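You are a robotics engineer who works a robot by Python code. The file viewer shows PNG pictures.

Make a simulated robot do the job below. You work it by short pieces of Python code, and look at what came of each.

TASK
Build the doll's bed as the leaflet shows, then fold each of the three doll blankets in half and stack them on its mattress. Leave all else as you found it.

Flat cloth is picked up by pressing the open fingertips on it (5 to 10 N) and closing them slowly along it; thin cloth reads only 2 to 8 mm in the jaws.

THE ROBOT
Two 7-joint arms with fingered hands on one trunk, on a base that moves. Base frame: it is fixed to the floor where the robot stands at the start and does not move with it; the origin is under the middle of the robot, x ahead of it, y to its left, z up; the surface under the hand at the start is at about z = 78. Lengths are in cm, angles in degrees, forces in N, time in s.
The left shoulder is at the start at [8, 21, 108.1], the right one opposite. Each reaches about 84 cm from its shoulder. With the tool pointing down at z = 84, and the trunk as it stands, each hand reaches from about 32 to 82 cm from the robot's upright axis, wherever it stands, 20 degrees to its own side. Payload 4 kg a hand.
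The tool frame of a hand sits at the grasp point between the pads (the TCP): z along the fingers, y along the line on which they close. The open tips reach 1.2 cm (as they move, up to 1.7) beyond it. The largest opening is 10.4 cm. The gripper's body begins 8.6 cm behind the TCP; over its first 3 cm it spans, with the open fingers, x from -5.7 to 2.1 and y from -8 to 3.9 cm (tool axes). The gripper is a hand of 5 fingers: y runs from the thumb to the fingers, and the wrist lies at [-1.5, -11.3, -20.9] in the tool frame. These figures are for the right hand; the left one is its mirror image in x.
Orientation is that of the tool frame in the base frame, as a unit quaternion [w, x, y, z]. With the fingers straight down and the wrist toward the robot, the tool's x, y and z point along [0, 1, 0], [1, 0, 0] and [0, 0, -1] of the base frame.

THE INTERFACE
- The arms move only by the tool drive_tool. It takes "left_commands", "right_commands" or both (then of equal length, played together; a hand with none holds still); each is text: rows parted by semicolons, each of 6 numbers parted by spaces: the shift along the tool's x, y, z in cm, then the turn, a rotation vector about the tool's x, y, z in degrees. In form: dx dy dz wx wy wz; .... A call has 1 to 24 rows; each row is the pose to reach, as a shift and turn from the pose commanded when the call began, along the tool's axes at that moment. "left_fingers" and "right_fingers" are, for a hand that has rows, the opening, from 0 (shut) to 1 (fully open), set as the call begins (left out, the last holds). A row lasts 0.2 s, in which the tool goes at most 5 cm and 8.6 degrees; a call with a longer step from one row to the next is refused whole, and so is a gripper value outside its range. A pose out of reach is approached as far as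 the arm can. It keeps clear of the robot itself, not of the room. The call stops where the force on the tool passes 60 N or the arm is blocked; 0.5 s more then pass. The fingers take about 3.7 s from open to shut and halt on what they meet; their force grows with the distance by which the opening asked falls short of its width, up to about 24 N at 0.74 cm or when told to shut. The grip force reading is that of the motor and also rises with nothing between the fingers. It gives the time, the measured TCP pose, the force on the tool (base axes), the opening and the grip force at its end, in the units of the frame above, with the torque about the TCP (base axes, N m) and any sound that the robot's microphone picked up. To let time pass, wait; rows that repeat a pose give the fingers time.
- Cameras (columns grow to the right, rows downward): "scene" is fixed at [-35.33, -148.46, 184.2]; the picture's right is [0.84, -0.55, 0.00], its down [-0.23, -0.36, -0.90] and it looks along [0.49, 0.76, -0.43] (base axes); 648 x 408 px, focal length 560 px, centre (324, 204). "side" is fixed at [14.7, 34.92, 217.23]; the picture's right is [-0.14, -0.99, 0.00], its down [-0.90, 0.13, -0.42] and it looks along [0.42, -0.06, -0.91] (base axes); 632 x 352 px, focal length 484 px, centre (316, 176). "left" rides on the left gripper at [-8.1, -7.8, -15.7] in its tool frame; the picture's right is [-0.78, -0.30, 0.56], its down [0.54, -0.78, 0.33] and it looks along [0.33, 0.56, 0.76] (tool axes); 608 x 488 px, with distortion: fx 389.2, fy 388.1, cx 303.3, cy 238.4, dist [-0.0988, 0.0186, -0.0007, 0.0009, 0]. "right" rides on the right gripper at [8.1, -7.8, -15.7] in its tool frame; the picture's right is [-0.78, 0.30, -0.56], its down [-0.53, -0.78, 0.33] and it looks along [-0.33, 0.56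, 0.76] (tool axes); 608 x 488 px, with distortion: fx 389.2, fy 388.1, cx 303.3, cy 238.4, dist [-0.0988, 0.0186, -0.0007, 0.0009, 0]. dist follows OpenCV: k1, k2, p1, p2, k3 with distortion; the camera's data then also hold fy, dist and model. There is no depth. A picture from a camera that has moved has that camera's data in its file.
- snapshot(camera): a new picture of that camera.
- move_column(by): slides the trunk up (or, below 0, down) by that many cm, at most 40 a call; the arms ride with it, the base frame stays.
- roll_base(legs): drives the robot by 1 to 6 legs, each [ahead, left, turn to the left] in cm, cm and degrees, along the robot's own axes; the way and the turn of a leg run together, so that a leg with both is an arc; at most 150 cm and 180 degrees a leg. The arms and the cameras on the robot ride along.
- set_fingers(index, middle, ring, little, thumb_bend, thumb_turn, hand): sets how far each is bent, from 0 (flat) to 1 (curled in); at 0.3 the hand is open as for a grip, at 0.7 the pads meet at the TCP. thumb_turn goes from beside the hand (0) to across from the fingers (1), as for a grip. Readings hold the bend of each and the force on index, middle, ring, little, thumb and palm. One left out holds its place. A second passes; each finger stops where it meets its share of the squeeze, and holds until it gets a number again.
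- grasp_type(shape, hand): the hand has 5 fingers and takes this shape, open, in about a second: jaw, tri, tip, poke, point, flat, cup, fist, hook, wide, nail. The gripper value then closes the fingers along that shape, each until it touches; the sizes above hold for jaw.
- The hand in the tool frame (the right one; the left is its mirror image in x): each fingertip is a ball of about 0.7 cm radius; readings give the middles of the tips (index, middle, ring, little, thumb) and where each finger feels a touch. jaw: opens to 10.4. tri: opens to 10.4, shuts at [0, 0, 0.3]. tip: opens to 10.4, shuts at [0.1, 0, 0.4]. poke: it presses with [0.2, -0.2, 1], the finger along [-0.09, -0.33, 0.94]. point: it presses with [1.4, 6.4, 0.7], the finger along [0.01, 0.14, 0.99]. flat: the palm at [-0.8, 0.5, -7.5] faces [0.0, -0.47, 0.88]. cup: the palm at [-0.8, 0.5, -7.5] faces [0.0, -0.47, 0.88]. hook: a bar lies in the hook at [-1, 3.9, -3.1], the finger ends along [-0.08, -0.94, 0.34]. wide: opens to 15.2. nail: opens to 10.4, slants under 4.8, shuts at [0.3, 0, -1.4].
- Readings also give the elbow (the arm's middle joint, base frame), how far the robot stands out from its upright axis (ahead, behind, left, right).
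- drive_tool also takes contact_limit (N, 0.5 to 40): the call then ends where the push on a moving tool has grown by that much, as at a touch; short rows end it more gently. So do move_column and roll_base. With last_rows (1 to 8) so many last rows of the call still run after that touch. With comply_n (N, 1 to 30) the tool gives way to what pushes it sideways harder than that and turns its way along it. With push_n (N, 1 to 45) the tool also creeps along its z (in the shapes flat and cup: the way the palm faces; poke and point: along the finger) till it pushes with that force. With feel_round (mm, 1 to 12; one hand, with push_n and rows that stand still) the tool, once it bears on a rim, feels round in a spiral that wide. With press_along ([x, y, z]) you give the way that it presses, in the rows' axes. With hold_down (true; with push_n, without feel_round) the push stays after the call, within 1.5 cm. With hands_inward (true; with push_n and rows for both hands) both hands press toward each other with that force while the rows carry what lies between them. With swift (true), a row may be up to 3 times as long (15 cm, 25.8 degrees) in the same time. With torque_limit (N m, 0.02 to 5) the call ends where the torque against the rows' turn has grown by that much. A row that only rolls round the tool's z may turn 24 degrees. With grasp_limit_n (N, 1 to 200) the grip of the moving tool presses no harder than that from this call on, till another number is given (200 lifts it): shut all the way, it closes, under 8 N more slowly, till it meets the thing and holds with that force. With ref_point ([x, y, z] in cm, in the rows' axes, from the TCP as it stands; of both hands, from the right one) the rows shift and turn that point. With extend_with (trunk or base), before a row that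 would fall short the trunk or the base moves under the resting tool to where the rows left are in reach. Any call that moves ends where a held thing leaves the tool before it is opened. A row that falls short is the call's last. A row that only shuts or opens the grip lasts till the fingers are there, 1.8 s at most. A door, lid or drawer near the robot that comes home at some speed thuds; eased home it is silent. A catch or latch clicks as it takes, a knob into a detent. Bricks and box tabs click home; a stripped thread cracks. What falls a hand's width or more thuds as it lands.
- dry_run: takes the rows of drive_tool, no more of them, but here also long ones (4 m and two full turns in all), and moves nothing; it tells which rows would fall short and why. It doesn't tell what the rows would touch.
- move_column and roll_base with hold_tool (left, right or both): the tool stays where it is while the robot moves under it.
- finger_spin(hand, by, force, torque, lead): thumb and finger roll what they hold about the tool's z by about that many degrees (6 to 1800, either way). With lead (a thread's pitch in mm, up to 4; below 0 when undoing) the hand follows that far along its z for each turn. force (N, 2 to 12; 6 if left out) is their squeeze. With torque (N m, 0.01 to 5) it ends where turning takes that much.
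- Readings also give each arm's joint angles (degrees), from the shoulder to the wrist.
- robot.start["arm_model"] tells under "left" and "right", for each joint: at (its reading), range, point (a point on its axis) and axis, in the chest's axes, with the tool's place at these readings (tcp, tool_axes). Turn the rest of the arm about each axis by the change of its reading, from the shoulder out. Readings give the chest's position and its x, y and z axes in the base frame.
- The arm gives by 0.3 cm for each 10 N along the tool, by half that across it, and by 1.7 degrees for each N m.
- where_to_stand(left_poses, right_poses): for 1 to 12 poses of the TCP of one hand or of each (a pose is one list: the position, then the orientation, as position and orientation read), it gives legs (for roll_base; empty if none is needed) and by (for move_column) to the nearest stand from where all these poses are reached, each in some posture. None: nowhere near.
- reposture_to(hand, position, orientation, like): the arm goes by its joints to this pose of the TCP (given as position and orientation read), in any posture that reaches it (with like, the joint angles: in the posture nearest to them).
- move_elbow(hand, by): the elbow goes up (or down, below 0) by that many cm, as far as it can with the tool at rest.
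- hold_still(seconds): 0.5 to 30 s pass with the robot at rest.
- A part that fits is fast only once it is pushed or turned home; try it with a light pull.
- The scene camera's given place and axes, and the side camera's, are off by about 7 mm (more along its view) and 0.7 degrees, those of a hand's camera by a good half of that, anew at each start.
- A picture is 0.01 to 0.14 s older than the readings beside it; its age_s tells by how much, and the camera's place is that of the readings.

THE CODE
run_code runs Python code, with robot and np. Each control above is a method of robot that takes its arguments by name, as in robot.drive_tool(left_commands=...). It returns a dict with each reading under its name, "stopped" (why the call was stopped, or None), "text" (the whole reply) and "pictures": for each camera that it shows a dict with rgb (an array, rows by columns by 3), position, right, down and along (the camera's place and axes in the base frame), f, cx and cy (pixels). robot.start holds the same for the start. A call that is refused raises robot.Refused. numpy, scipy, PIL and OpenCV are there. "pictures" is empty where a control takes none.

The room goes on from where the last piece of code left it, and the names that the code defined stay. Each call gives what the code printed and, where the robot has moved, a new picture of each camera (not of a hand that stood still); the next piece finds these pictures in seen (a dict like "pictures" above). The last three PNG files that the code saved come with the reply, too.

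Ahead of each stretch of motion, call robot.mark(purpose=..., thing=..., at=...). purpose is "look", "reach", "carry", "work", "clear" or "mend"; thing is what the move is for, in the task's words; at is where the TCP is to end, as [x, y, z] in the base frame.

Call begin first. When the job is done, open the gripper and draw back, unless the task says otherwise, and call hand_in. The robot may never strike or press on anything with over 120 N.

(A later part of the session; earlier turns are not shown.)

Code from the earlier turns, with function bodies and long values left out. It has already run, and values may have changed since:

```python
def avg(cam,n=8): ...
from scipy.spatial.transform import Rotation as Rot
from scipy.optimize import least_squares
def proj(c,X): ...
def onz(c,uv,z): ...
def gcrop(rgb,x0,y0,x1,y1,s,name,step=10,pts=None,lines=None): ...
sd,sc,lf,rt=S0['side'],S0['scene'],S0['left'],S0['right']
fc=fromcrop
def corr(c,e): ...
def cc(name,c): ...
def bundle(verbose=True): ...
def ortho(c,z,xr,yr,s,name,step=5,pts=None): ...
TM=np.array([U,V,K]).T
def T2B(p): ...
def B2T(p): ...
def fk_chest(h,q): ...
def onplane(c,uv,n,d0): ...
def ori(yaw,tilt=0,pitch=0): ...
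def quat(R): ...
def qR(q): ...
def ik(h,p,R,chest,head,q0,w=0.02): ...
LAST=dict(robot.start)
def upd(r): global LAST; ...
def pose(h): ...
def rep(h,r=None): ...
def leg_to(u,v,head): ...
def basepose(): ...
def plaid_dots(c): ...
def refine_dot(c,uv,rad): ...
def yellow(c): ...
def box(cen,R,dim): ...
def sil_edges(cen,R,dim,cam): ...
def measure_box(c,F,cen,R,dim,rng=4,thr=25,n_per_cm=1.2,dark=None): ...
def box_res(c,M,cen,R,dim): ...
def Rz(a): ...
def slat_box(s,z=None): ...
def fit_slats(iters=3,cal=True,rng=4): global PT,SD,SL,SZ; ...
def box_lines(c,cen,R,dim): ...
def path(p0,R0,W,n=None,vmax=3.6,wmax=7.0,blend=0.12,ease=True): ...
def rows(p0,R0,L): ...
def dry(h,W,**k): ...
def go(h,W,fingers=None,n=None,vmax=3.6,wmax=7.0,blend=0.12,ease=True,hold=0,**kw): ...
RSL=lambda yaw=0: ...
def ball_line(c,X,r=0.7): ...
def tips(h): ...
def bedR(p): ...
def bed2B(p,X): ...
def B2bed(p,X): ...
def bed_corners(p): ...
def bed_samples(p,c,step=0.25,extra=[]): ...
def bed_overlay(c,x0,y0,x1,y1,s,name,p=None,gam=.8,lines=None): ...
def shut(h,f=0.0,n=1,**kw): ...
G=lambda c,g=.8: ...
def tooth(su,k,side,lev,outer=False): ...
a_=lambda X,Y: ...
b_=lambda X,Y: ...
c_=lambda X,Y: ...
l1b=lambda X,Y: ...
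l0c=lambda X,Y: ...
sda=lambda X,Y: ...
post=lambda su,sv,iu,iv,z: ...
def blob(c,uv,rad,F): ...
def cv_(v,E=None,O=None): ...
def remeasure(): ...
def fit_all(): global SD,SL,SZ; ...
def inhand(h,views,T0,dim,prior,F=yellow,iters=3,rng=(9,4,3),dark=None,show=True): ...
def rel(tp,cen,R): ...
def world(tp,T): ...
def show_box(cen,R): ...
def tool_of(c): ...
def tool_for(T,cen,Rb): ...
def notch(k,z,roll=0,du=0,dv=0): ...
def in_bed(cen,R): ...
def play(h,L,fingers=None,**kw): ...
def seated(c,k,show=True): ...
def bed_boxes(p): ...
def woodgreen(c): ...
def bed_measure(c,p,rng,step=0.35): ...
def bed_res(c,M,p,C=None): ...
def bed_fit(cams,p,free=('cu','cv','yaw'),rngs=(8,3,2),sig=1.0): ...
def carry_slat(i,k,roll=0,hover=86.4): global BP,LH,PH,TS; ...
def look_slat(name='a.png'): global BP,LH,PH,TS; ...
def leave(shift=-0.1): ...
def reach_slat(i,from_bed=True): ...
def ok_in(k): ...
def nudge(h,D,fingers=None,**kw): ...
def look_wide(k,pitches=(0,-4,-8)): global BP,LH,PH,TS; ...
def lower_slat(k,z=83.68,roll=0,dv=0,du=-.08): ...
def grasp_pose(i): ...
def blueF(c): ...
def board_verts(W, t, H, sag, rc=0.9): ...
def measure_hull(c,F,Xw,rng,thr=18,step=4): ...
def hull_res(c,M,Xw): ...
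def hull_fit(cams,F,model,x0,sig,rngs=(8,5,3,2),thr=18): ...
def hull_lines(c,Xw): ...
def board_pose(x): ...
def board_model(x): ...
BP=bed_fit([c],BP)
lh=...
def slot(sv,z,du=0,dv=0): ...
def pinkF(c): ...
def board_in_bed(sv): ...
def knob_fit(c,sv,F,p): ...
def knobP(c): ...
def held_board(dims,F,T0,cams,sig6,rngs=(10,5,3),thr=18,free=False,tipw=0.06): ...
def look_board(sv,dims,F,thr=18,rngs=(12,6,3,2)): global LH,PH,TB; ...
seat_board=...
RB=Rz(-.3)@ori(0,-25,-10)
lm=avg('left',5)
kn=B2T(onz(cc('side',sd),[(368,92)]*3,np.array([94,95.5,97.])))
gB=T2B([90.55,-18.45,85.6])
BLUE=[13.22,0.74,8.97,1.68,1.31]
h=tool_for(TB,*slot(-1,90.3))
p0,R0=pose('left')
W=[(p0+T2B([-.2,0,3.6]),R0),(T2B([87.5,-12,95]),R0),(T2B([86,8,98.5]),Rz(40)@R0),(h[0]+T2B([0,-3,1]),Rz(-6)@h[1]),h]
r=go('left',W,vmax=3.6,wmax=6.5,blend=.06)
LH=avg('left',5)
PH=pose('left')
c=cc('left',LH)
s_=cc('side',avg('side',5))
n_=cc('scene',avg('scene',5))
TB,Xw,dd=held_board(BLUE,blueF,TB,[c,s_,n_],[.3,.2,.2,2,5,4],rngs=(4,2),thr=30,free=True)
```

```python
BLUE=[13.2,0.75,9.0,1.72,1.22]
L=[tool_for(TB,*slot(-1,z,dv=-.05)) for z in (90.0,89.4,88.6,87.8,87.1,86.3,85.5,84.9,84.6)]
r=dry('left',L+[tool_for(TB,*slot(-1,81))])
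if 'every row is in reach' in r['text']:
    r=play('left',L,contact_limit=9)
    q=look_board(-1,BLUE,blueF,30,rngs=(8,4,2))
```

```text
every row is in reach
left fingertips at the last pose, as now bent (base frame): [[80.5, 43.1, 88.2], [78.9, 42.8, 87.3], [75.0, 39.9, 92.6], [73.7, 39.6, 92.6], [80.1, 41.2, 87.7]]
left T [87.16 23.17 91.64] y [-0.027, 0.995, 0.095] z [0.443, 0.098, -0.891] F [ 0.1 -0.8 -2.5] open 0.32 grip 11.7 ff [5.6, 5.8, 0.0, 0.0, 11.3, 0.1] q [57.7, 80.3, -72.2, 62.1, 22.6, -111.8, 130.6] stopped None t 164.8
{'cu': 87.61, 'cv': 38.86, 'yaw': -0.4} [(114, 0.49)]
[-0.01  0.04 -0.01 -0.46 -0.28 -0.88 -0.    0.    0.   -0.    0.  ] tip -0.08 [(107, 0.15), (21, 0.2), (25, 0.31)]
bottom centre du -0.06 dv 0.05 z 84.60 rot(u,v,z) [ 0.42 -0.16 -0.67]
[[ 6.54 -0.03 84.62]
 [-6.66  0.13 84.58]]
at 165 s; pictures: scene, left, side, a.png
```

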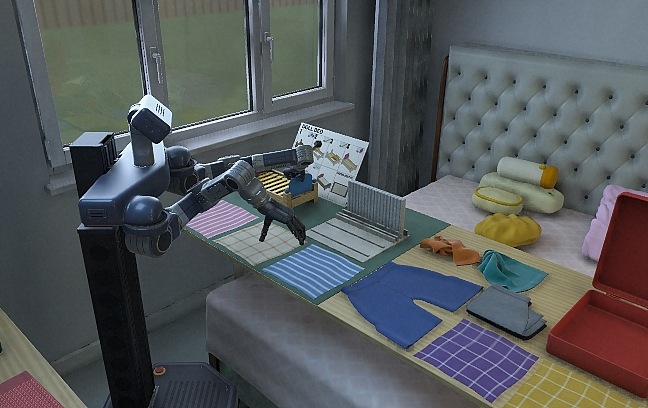

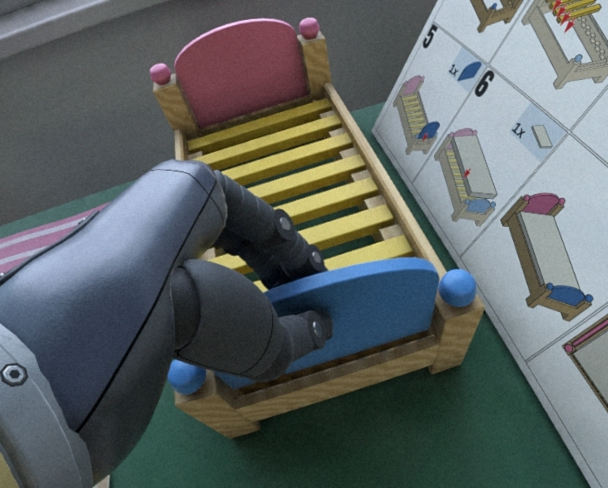

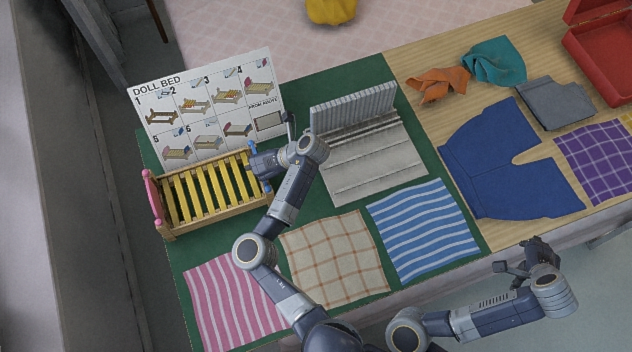

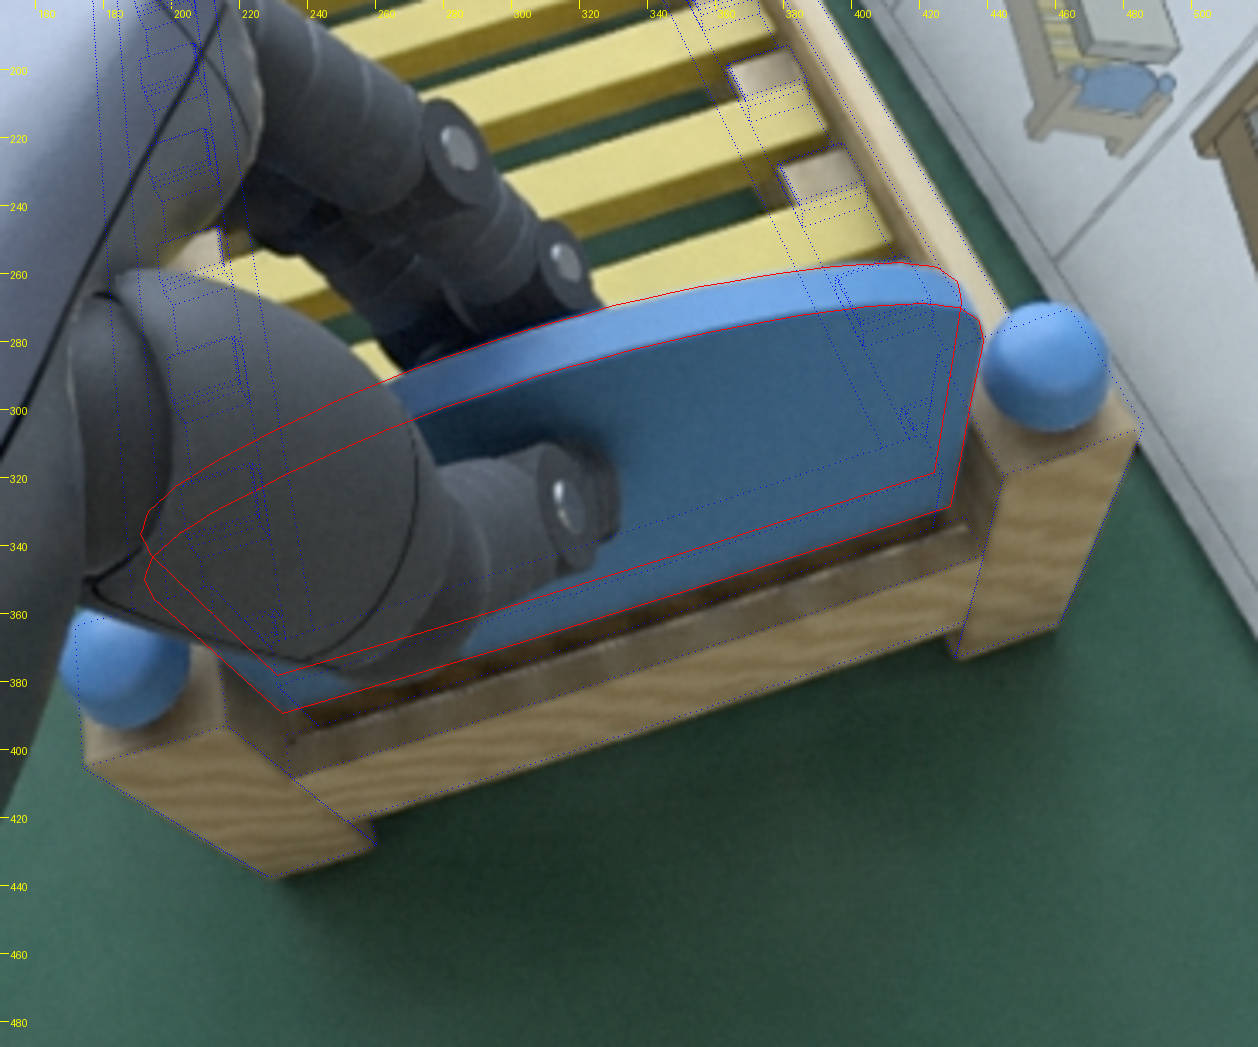

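```python
L=[tool_for(TB,*slot(-1,z,dv=-.03)) for z in (84.35,84.05,83.7,83.2,82.7,82.2,81.75,81.4,81.15,81.0)]
r=play('left',L,contact_limit=8); board_in_bed(-1)
LH=avg('left',5); c=cc('left',LH)
p,R=world(pose('left'),TB); Xw=p+board_verts(*BLUE)@R.T
bed_overlay(c,150,180,520,488,3.4,'a.png',lines=hull_lines(c,Xw))
```

```text
left T [87.23 23.12 88.35] y [-0.035, 0.996, 0.085] z [0.446, 0.092, -0.89] F [-1.4 -1.1  4.9] open 0.32 grip 12.0 ff [6.2, 5.8, 0.1, 0.1, 11.9, 0.0] q [57.6, 76.9, -73.4, 61.2, 21.5, -109.1, 133.3] stopped None t 167.1
bottom centre du 0.04 dv -0.07 z 81.31 rot(u,v,z) [-0.17 -0.37 -0.22]
at 167 s; pictures: scene, left, side, a.png
```

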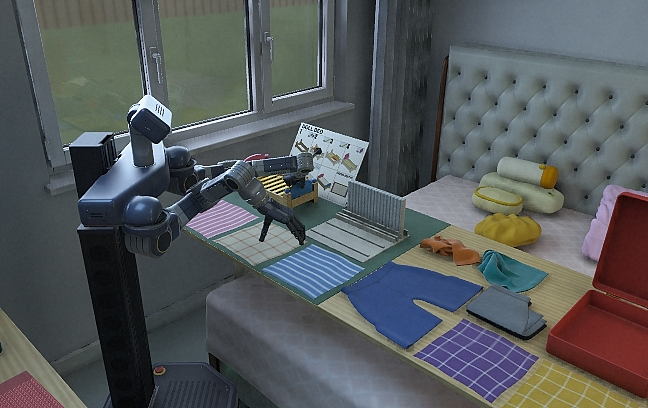

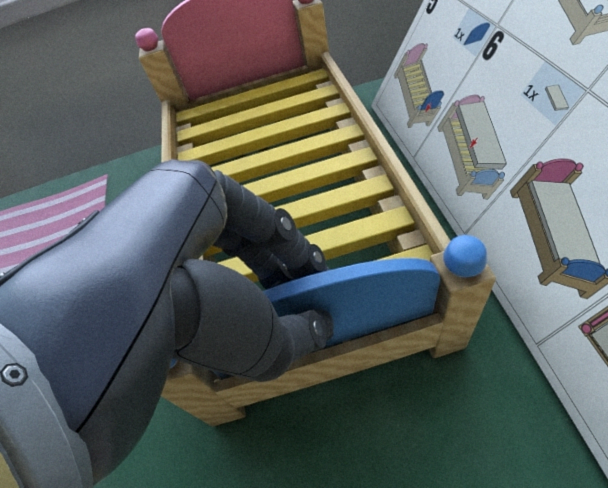

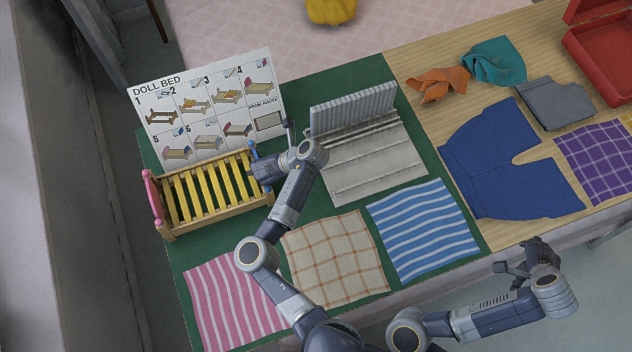

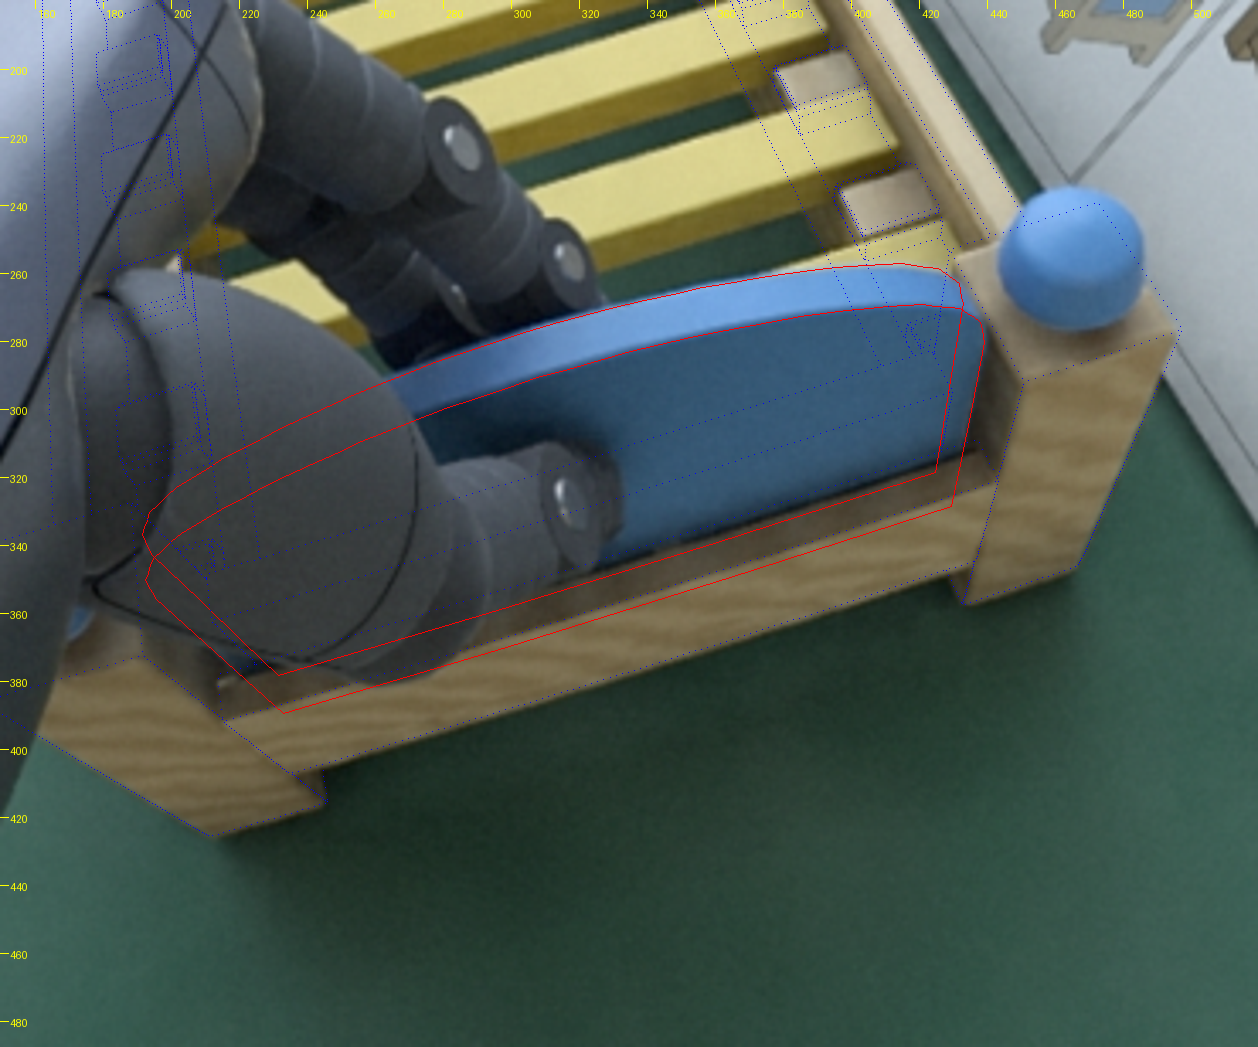

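```python
RM=Rz(-.3)@ori(0,-28,-10); gM=T2B([96.05,-10.75,92.7])
def matt_tool(a,up,zp=84.2,v=38.89,hand=None,d=14.0):
    ar=np.radians(a); p=T2B([up-d*np.sin(ar)+np.cos(ar),v,zp+d*np.cos(ar)+np.sin(ar)])
    return p,Rz(-.25)@ori(0,-28,-(a if hand is None else hand))
p0,R0=pose('left')
r=dry('left',[(p0+[0,0,6],R0),(T2B([93,-5,99]),RM),(gM+[0,0,4],RM),(gM,RM),(gM+[0,0,4],RM),(T2B([88,0,106]),RM),(T2B([86,38.9,107]),RM),matt_tool(20,92,86),matt_tool(45,94.5),matt_tool(68,95.3,hand=60),(T2B([76,38.9,90]),matt_tool(68,95.3,hand=60)[1])])
q=np.array(LAST['left_joint angles']); ch=np.array(LAST['chest position']); hd=LAST['robot x, y, heading'][2]
for w in [(T2B([93,-5,99]),RM),(gM,RM),(T2B([88,0,106]),RM),(T2B([86,38.9,107]),RM),matt_tool(20,92,86),matt_tool(45,94.5),matt_tool(68,95.3,hand=60)]:
    q,e=ik('left',*w,ch,hd,q); J=fk_chest('left',q)[2]; print(q.round(0),round(e,2),'elbow',B2T(ch+Rz(hd)@J[3][0]),'wrist',B2T(ch+Rz(hd)@J[5][0]))
```

```text
every row is in reach
left fingertips at the last pose, as now bent (base frame): [[65.8, 53.9, 90.4], [66.2, 55.7, 90.1], [60.1, 59.0, 91.7], [59.9, 60.3, 91.5], [65.1, 54.7, 88.7]]
[ 46.  84. -59.  48.  51. -56.  51.] 0.0 elbow [ 58.92  26.29 104.24] wrist [ 78.79   6.21 114.53]
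[ 32.  83. -60.  25.  51. -43.  45.] 0.0 elbow [ 58.5   18.9  103.84] wrist [ 81.84   0.47 108.23]
[ 57.  88. -56.  66.  54. -69.  54.] 0.0 elbow [ 58.19  31.69 106.  ] wrist [ 73.8   11.22 121.53]
[ 92.  84. -34.  53.  76. -82.   3.] 0.0 elbow [ 48.81  46.33 103.53] wrist [ 71.8   50.12 122.53]
[ 93.  69. -34.  60.  74. -68.  -6.] 0.0 elbow [46.71 45.19 95.98] wrist [ 71.46  50.11 112.32]
[ 98.  43. -27.  75.  84. -53. -36.] 0.0 elbow [40.29 39.9  85.21] wrist [64.77 50.13 99.35]
[ 95.  30. -18.  73. 102. -55. -68.] 0.0 elbow [37.26 34.62 81.25] wrist [61.68 50.13 89.43]
at 167 s; pictures: scene, side
```

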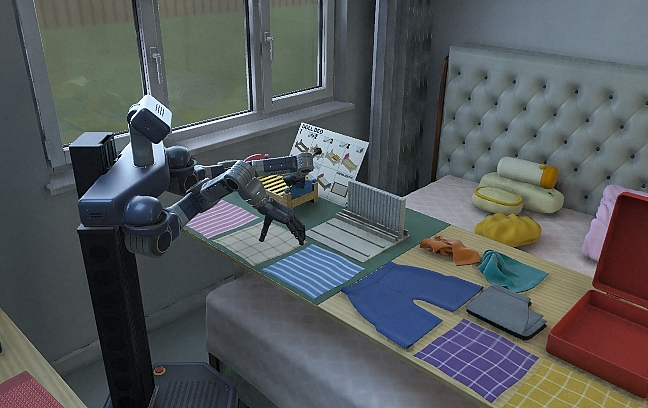

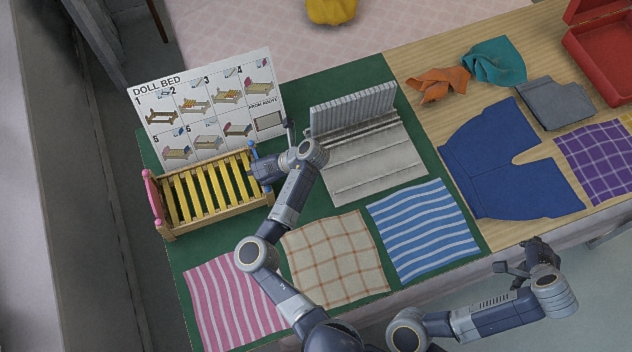

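```python
robot.mark(purpose='clear',thing='footboard',at=(pose('left')[0]+[0,0,6]).tolist())
p0,R0=pose('left')
L=[(p0+[0,0,d],R0) for d in (.3,.35,.4,.5,.7)]
L+=path(L[-1][0],R0,[(p0+[0,0,6],R0),(T2B([88,17,97.5]),Rz(-20)@R0)],n=5,ease=False)
r=play('left',L,0.4)
ln=avg('left',5); c=cc('left',ln); s_=cc('side',avg('side',4)); n_=cc('scene',avg('scene',4))
Xw=seat_board(-1,BLUE,blueF,[c,s_,n_],30); BP2=bed_fit([c],BP)
robot.mark(purpose='reach',thing='mattress',at=gM.tolist())
r=go('left',[(T2B([92.5,-2,99]),Rz(15)@RM),(gM+T2B([-.2,0,4.6]),RM)],vmax=4,blend=.1)
lo=avg('left',5); c=cc('left',lo)
MD=np.array([2.0,28.0,15.75]); MB=(T2B([96.06,-10.82,78.65+15.75/2]),Rz(-.3)@TM)
gcrop(G(lo),0,0,608,488,2,'a.png',20,lines=box_lines(c,*MB,MD))
gcrop(G(lh),200,50,608,400,3,'b.png',20,lines=box_lines(cc('left',lh),*MB,MD))
print(r['left_fingertips'],B2T(tips('left')))
```

```text
left T [88.04 16.86 97.19] y [0.306, 0.948, 0.086] z [0.449, -0.064, -0.891] F [-0.7 -0.7 -1.7] open 4.12 grip 0.1 ff [0.0, 0.0, 0.0, 0.1, 0.0, 0.1] q [56.9, 85.7, -69.5, 67.8, 26.9, -106.2, 117.8] stopped None t 169.5
[-0.09 -0.02 81.55  0.55  0.42 -1.  ] [(27, 0.14), (49, 0.11), (17, 0.35)]
{'cu': 87.62, 'cv': 38.9, 'yaw': -0.7} [(117, 0.37)]
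left T [ 96.03 -10.65  97.28] y [0.986, -0.003, 0.167] z [0.146, -0.47, -0.871] F [-2.1  0.7  0.1] open 4.12 grip 0.0 ff [0.0, 0.0, 0.0, 0.0, 0.1, 0.0] q [32.4, 88.9, -62.2, 26.1, 55.5, -47.8, 45.8] stopped None t 172.5
    ["left joints allow a turn about the tool's z of: [40.0, -20.0]"]
[[-0.83, 2.82, 0.42], [0.85, 2.8, 0.44], [2.52, -0.7, -5.46], [3.64, -0.74, -6.15], [0.0, -2.9, 0.24]] [[ 98.8  -11.59  97.77]
 [ 98.92 -10.11  96.97]
 [ 94.74  -5.86 100.75]
 [ 94.69  -4.55 100.83]
 [ 93.2  -10.76  96.59]]
at 172 s; pictures: scene, left, side, a.png, b.png
```

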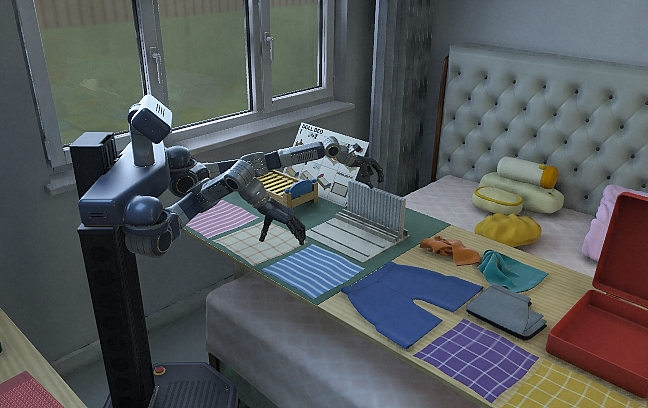

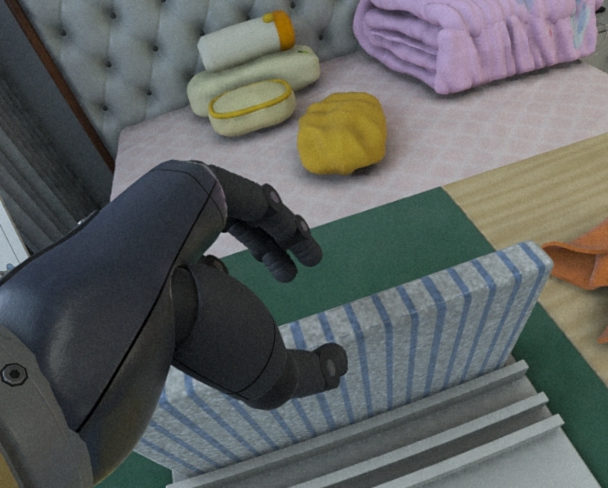

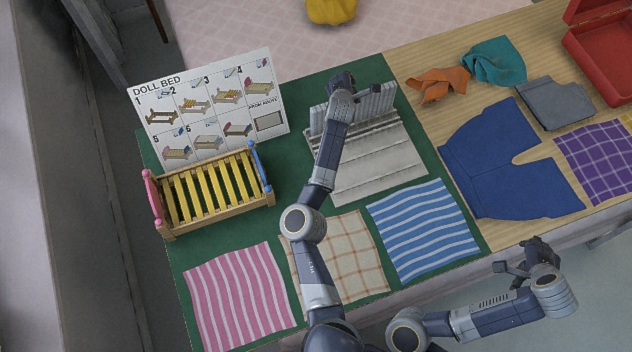

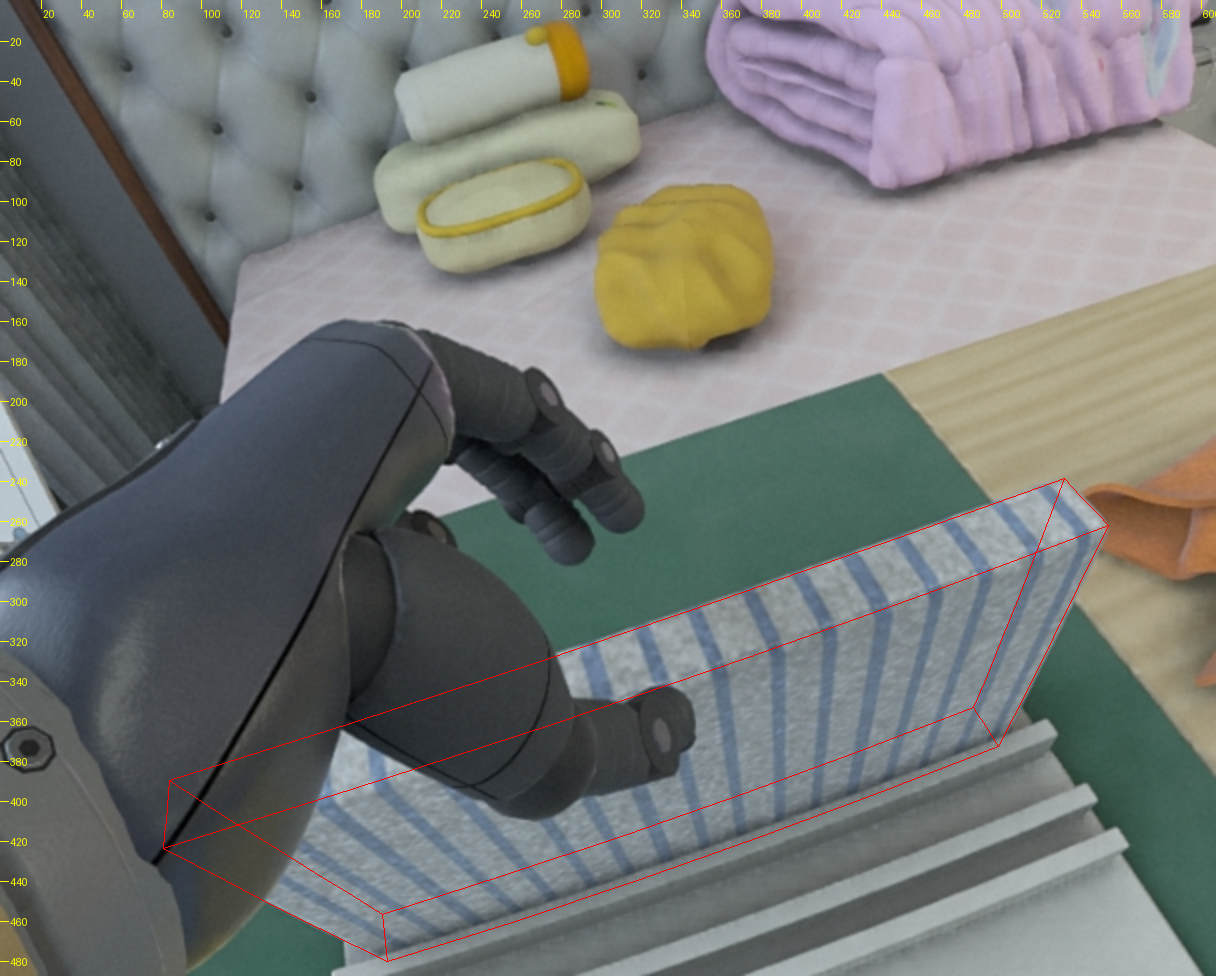

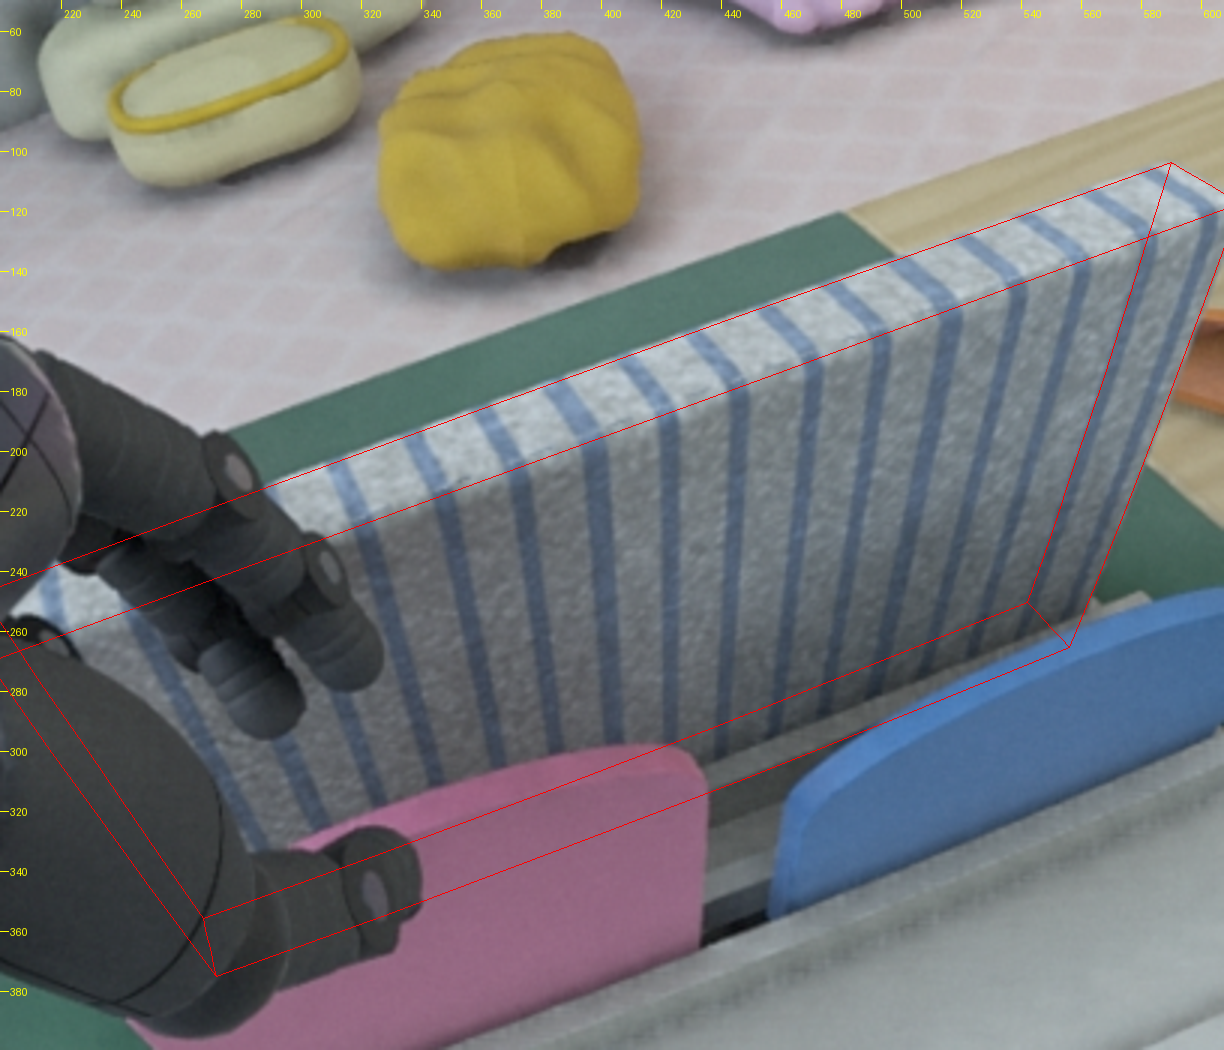

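```python
gM=T2B([96.05,-10.7,92.45])
r=go('left',[(gM,RM)],n=6,vmax=1.5)
r=shut('left',0.0,1,grasp_limit_n=18); print(r['left_fingertips'],r['left_touch'])
PH=pose('left'); TMt=rel(PH,*MB)
lp=avg('left',4)
robot.mark(purpose='carry',thing='mattress',at=T2B([82.7,38.9,90]).tolist())
p0,R0=pose('left')
r=go('left',[(p0+T2B([-.3,0,3.8]),R0),(T2B([92,-6,101]),R0)],vmax=2.2)
lq=avg('left',5); PH=pose('left'); c=cc('left',lq); s_=cc('side',avg('side',4)); n_=cc('scene',avg('scene',4))
gcrop(G(lq),0,0,608,488,2,'a.png',20,lines=box_lines(c,*world(PH,TMt),MD))
gcrop(n_['rgb'],310,120,430,240,8,'b.png',20,lines=box_lines(n_,*world(PH,TMt),MD))
print(r['left_fingertips'],r['left_touch'])
```

```text
left T [ 95.99 -10.69  93.18] y [0.982, -0.003, 0.187] z [0.164, -0.467, -0.869] F [ 0.8 -1.8  9.4] open 4.12 grip 0.1 ff [0.0, 0.0, 9.1, 0.5, 0.0, 0.0] q [33.2, 83.9, -62.9, 28.3, 51.9, -43.3, 47.9] stopped None t 173.9
    ["left joints allow a turn about the tool's z of: [20.0, -30.0]"]
left T [ 95.95 -10.72  93.15] y [0.982, -0.014, 0.189] z [0.161, -0.464, -0.871] F [-0.3 -1.3  9.6] open 1.83 grip 18.2 ff [8.8, 6.6, 3.7, 6.1, 17.9, 0.0] q [33.2, 83.9, -62.9, 28.2, 52.2, -43.3, 47.2] stopped None t 175.6
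   tips [-0.9, 1.55, 0.44] [-0.05, -1.96, 0.31]
[[-0.9, 1.55, 0.44], [0.92, 1.37, 0.31], [2.54, -0.69, -5.93], [3.64, -0.64, -6.51], [-0.05, -1.96, 0.31]] [[-0.88, 1.22, 0.32], [0.92, 1.02, 0.32], [3.21, 1.04, -3.36], [4.35, 0.88, -4.22], [0.01, -1.52, 0.33]]
left T [ 92.2   -6.03 100.28] y [0.983, -0.003, 0.183] z [0.16, -0.471, -0.868] F [-0.8 -2.5  0.4] open 0.7 grip 0.1 ff [0.0, 0.0, 0.1, 0.0, 0.0, 0.0] q [46.6, 87.0, -62.9, 51.2, 52.7, -56.8, 54.9] stopped stopped in row 8 (left hand): the held thing left the tool; the commanded pose is now the measured one t 177.4
    ["left joints allow a turn about the tool's z of: [70.0, -50.0]", 'stopped in row 8 (left hand): the held thing left the tool; the commanded pose is now the measured one']
Traceback (most recent call last):
  File "code68", line 13, in <module>
    print(r['left_fingertips'],r['left_touch'])
                               ~^^^^^^^^^^^^^^
KeyError: 'left_touch'
at 177 s; pictures: scene, left, side, a.png, b.png
```

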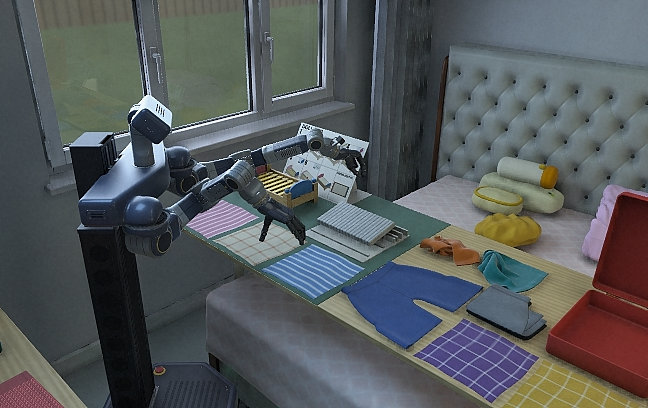

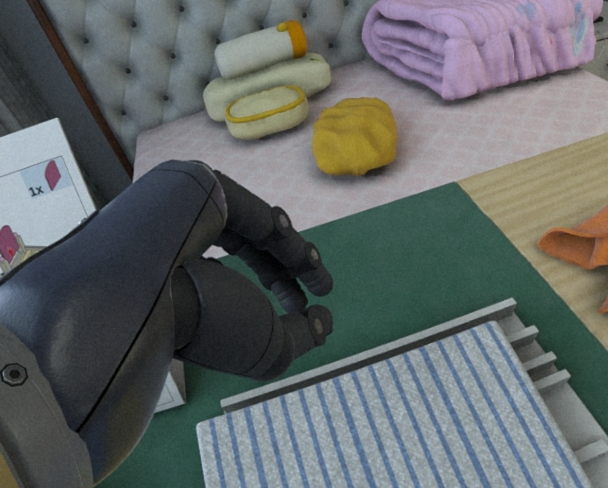

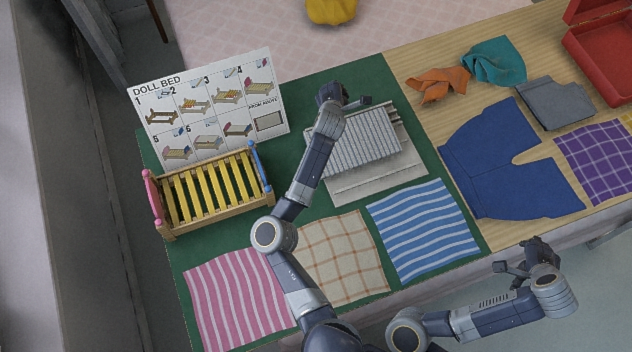

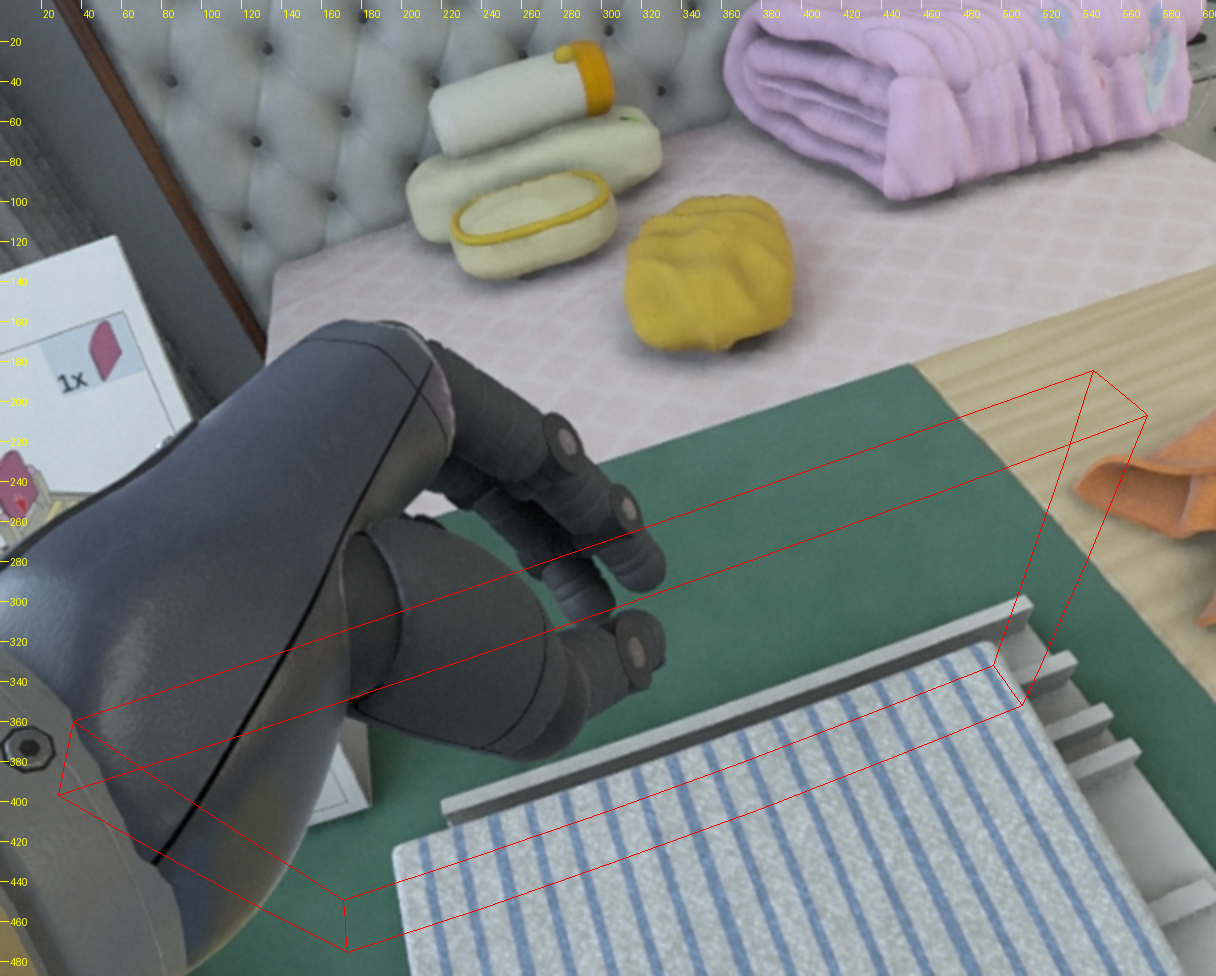

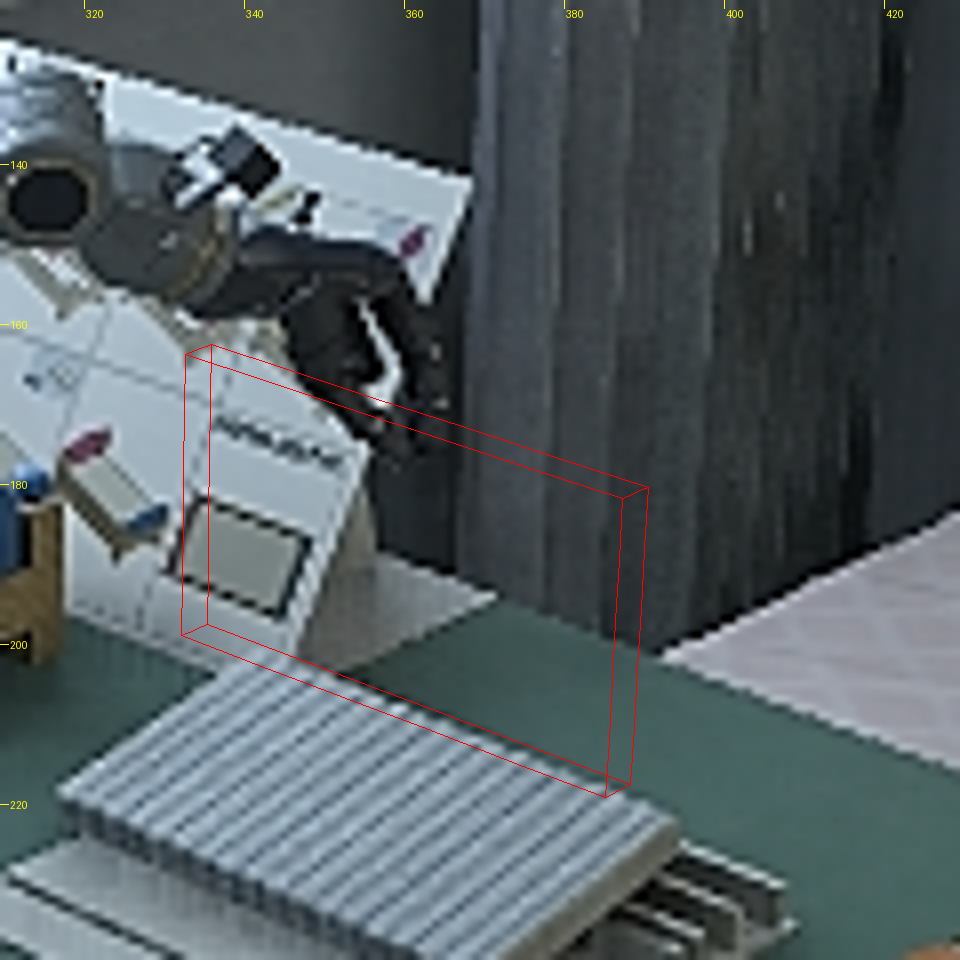

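```python
gcrop(G(lq),170,280,608,488,3,'a.png',20)
gcrop(s_['rgb'],295,80,440,215,8,'b.png',10)
gcrop(n_['rgb'],295,190,420,270,10,'c.png',10)
```

```text
at 177 s; pictures: a.png, b.png, c.png
```

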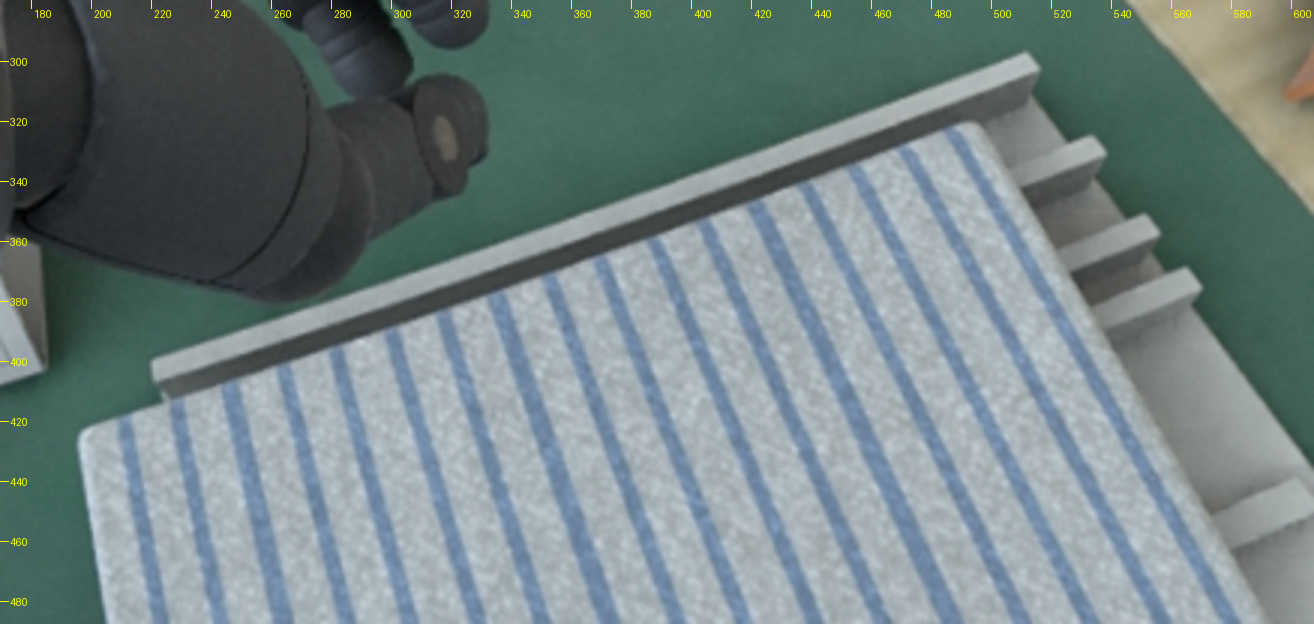

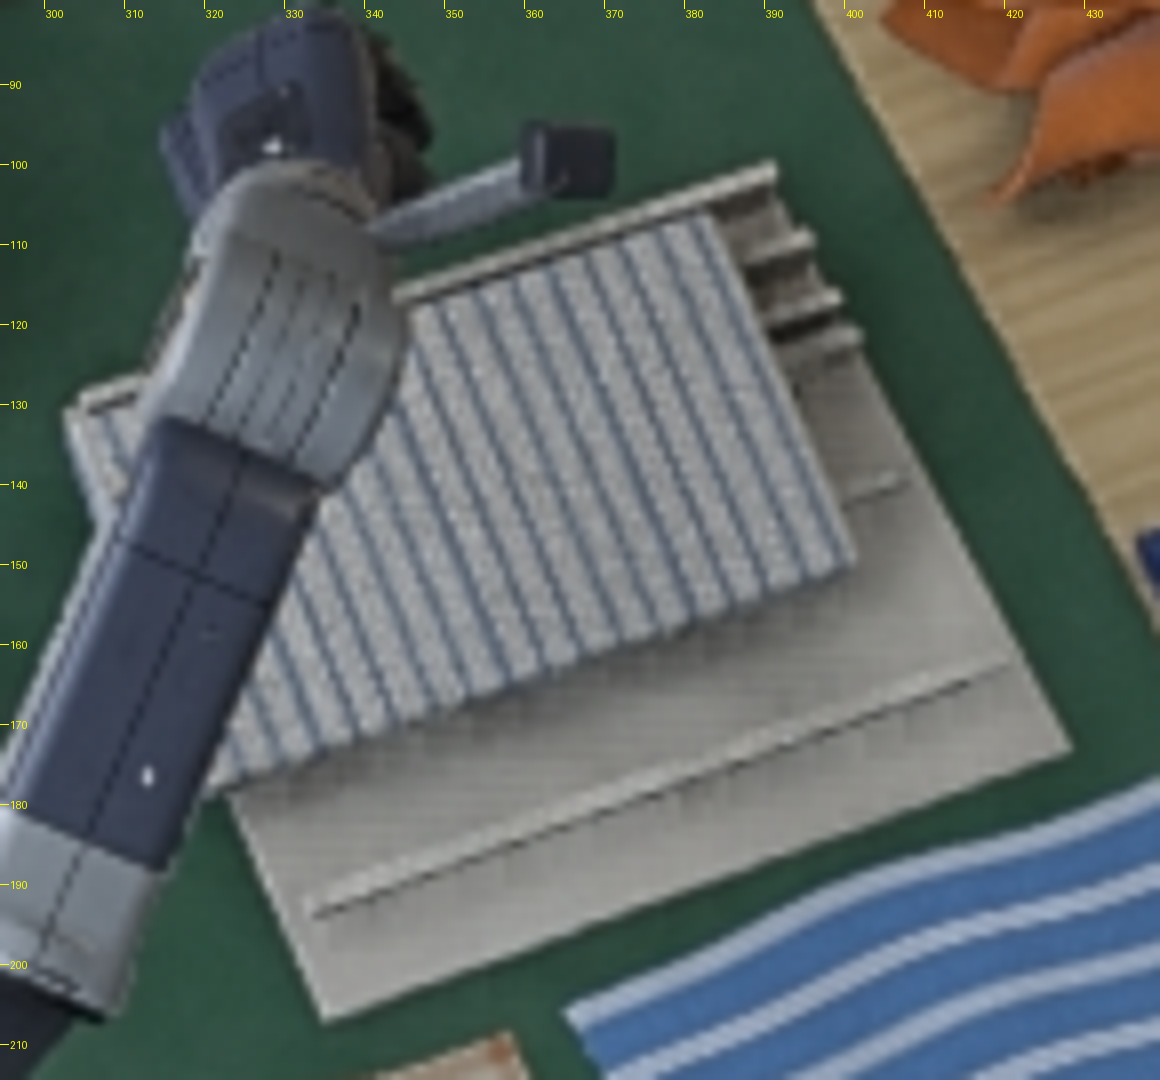

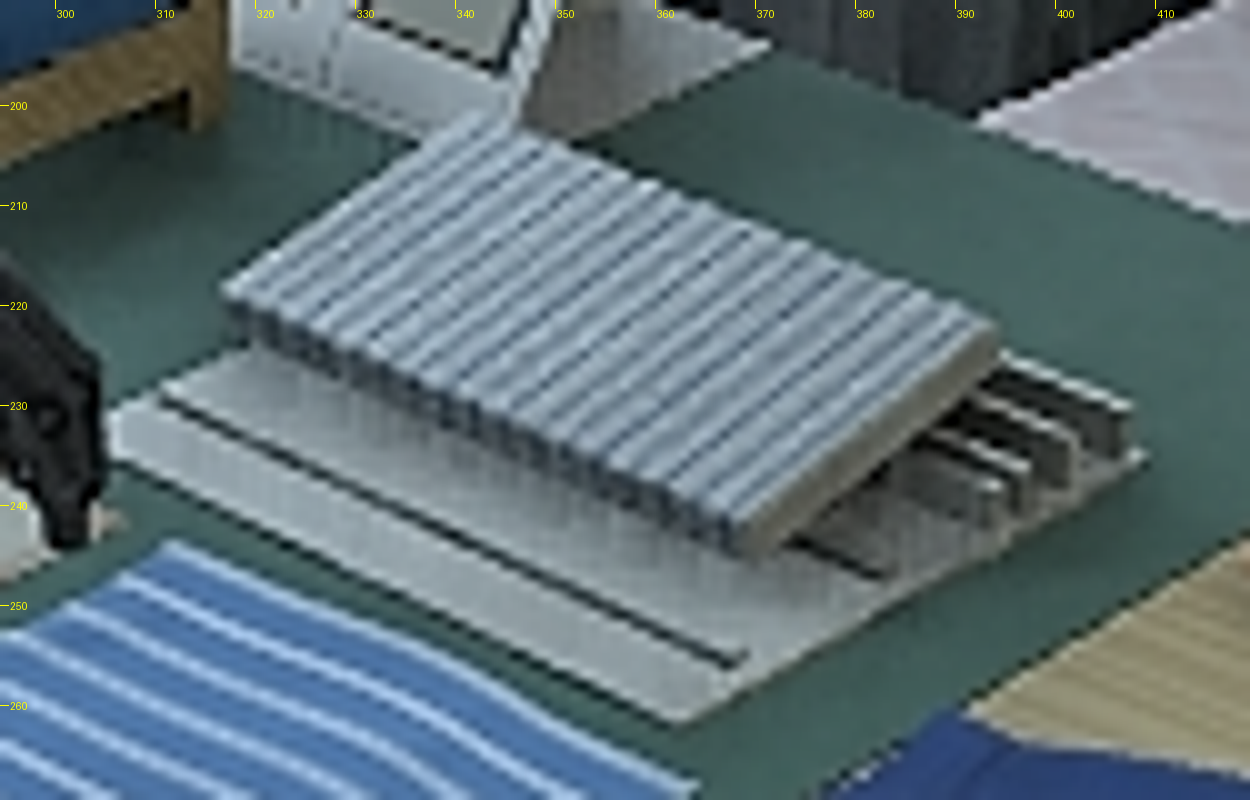

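```python
ca=lambda X,Y:fc(X,Y,170,280,3); cb=lambda X,Y:fc(X,Y,295,80,8); cs=lambda X,Y:fc(X,Y,295,190,10)
MD2=np.array([15.75,28.0,2.0])
obs=[(c,ca(76,430),(1,1,1)),(c,ca(978,118),(1,-1,1)),(s_,cb(708,208),(1,-1,1)),(s_,cb(62,410),(1,1,1)),(s_,cb(858,552),(-1,-1,1)),
     (n_,cs(218,290),(-1,1,1)),(n_,cs(742,522),(-1,-1,1)),(n_,cs(995,322),(1,-1,1)),(n_,cs(752,558),(-1,-1,-1)),(n_,cs(1002,355),(1,-1,-1))]
def mpose(x): return T2B(x[:3]),TM@Rot.from_rotvec(np.radians(x[3:6])).as_matrix()
def f(x):
    p,R=mpose(x); return np.concatenate([proj(cam,p+R@(np.array(s)*MD2/2))[0]-uv for cam,uv,s in obs])
s=least_squares(f,[87,-8,81,0,-10,0]); print(s.x,s.fun.round(1)); MF=mpose(s.x)
print(B2T(box(*MF,MD2)))
print('rib',B2T(onz(s_,[cb(315,910),cb(1003,652),cb(903,478)],79.4)))
print('walls',B2T(onz(c,[ca(1030,53),ca(1038,68),ca(1092,136),ca(1105,152),ca(1146,214),ca(1160,232),ca(1187,268),ca(1202,287)],81.0)))
```

```text
[ 87.8   -7.72  81.59  -0.31 -11.06  -0.56] [-0.1 -0.4 -0.3 -0.3  0.7 -0.   0.6  1.4  0.7  0.6 -0.1 -0.1 -0.  -0.1  0.2 -0.4 -0.6  0.4 -0.2  0.4]
[[ 80.12 -21.65  79.16]
 [ 95.58 -21.8   82.18]
 [ 80.41   6.34  79.03]
 [ 95.86   6.2   82.06]
 [ 79.74 -21.64  81.12]
 [ 95.19 -21.79  84.14]
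 [ 80.02   6.36  81.  ]
 [ 95.48   6.21  84.02]]
rib [[ 74.22   4.13  79.4 ]
 [ 74.55 -25.63  79.4 ]
 [ 83.15 -25.39  79.4 ]]
walls [[ 98.03 -26.38  81.  ]
 [ 97.42 -26.26  81.  ]
 [ 94.56 -26.27  81.  ]
 [ 93.92 -26.28  81.  ]
 [ 91.66 -26.07  81.  ]
 [ 91.01 -26.07  81.  ]
 [ 89.75 -26.04  81.  ]
 [ 89.1  -26.05  81.  ]]
at 177 s; pictures: none, as the robot has not moved
```

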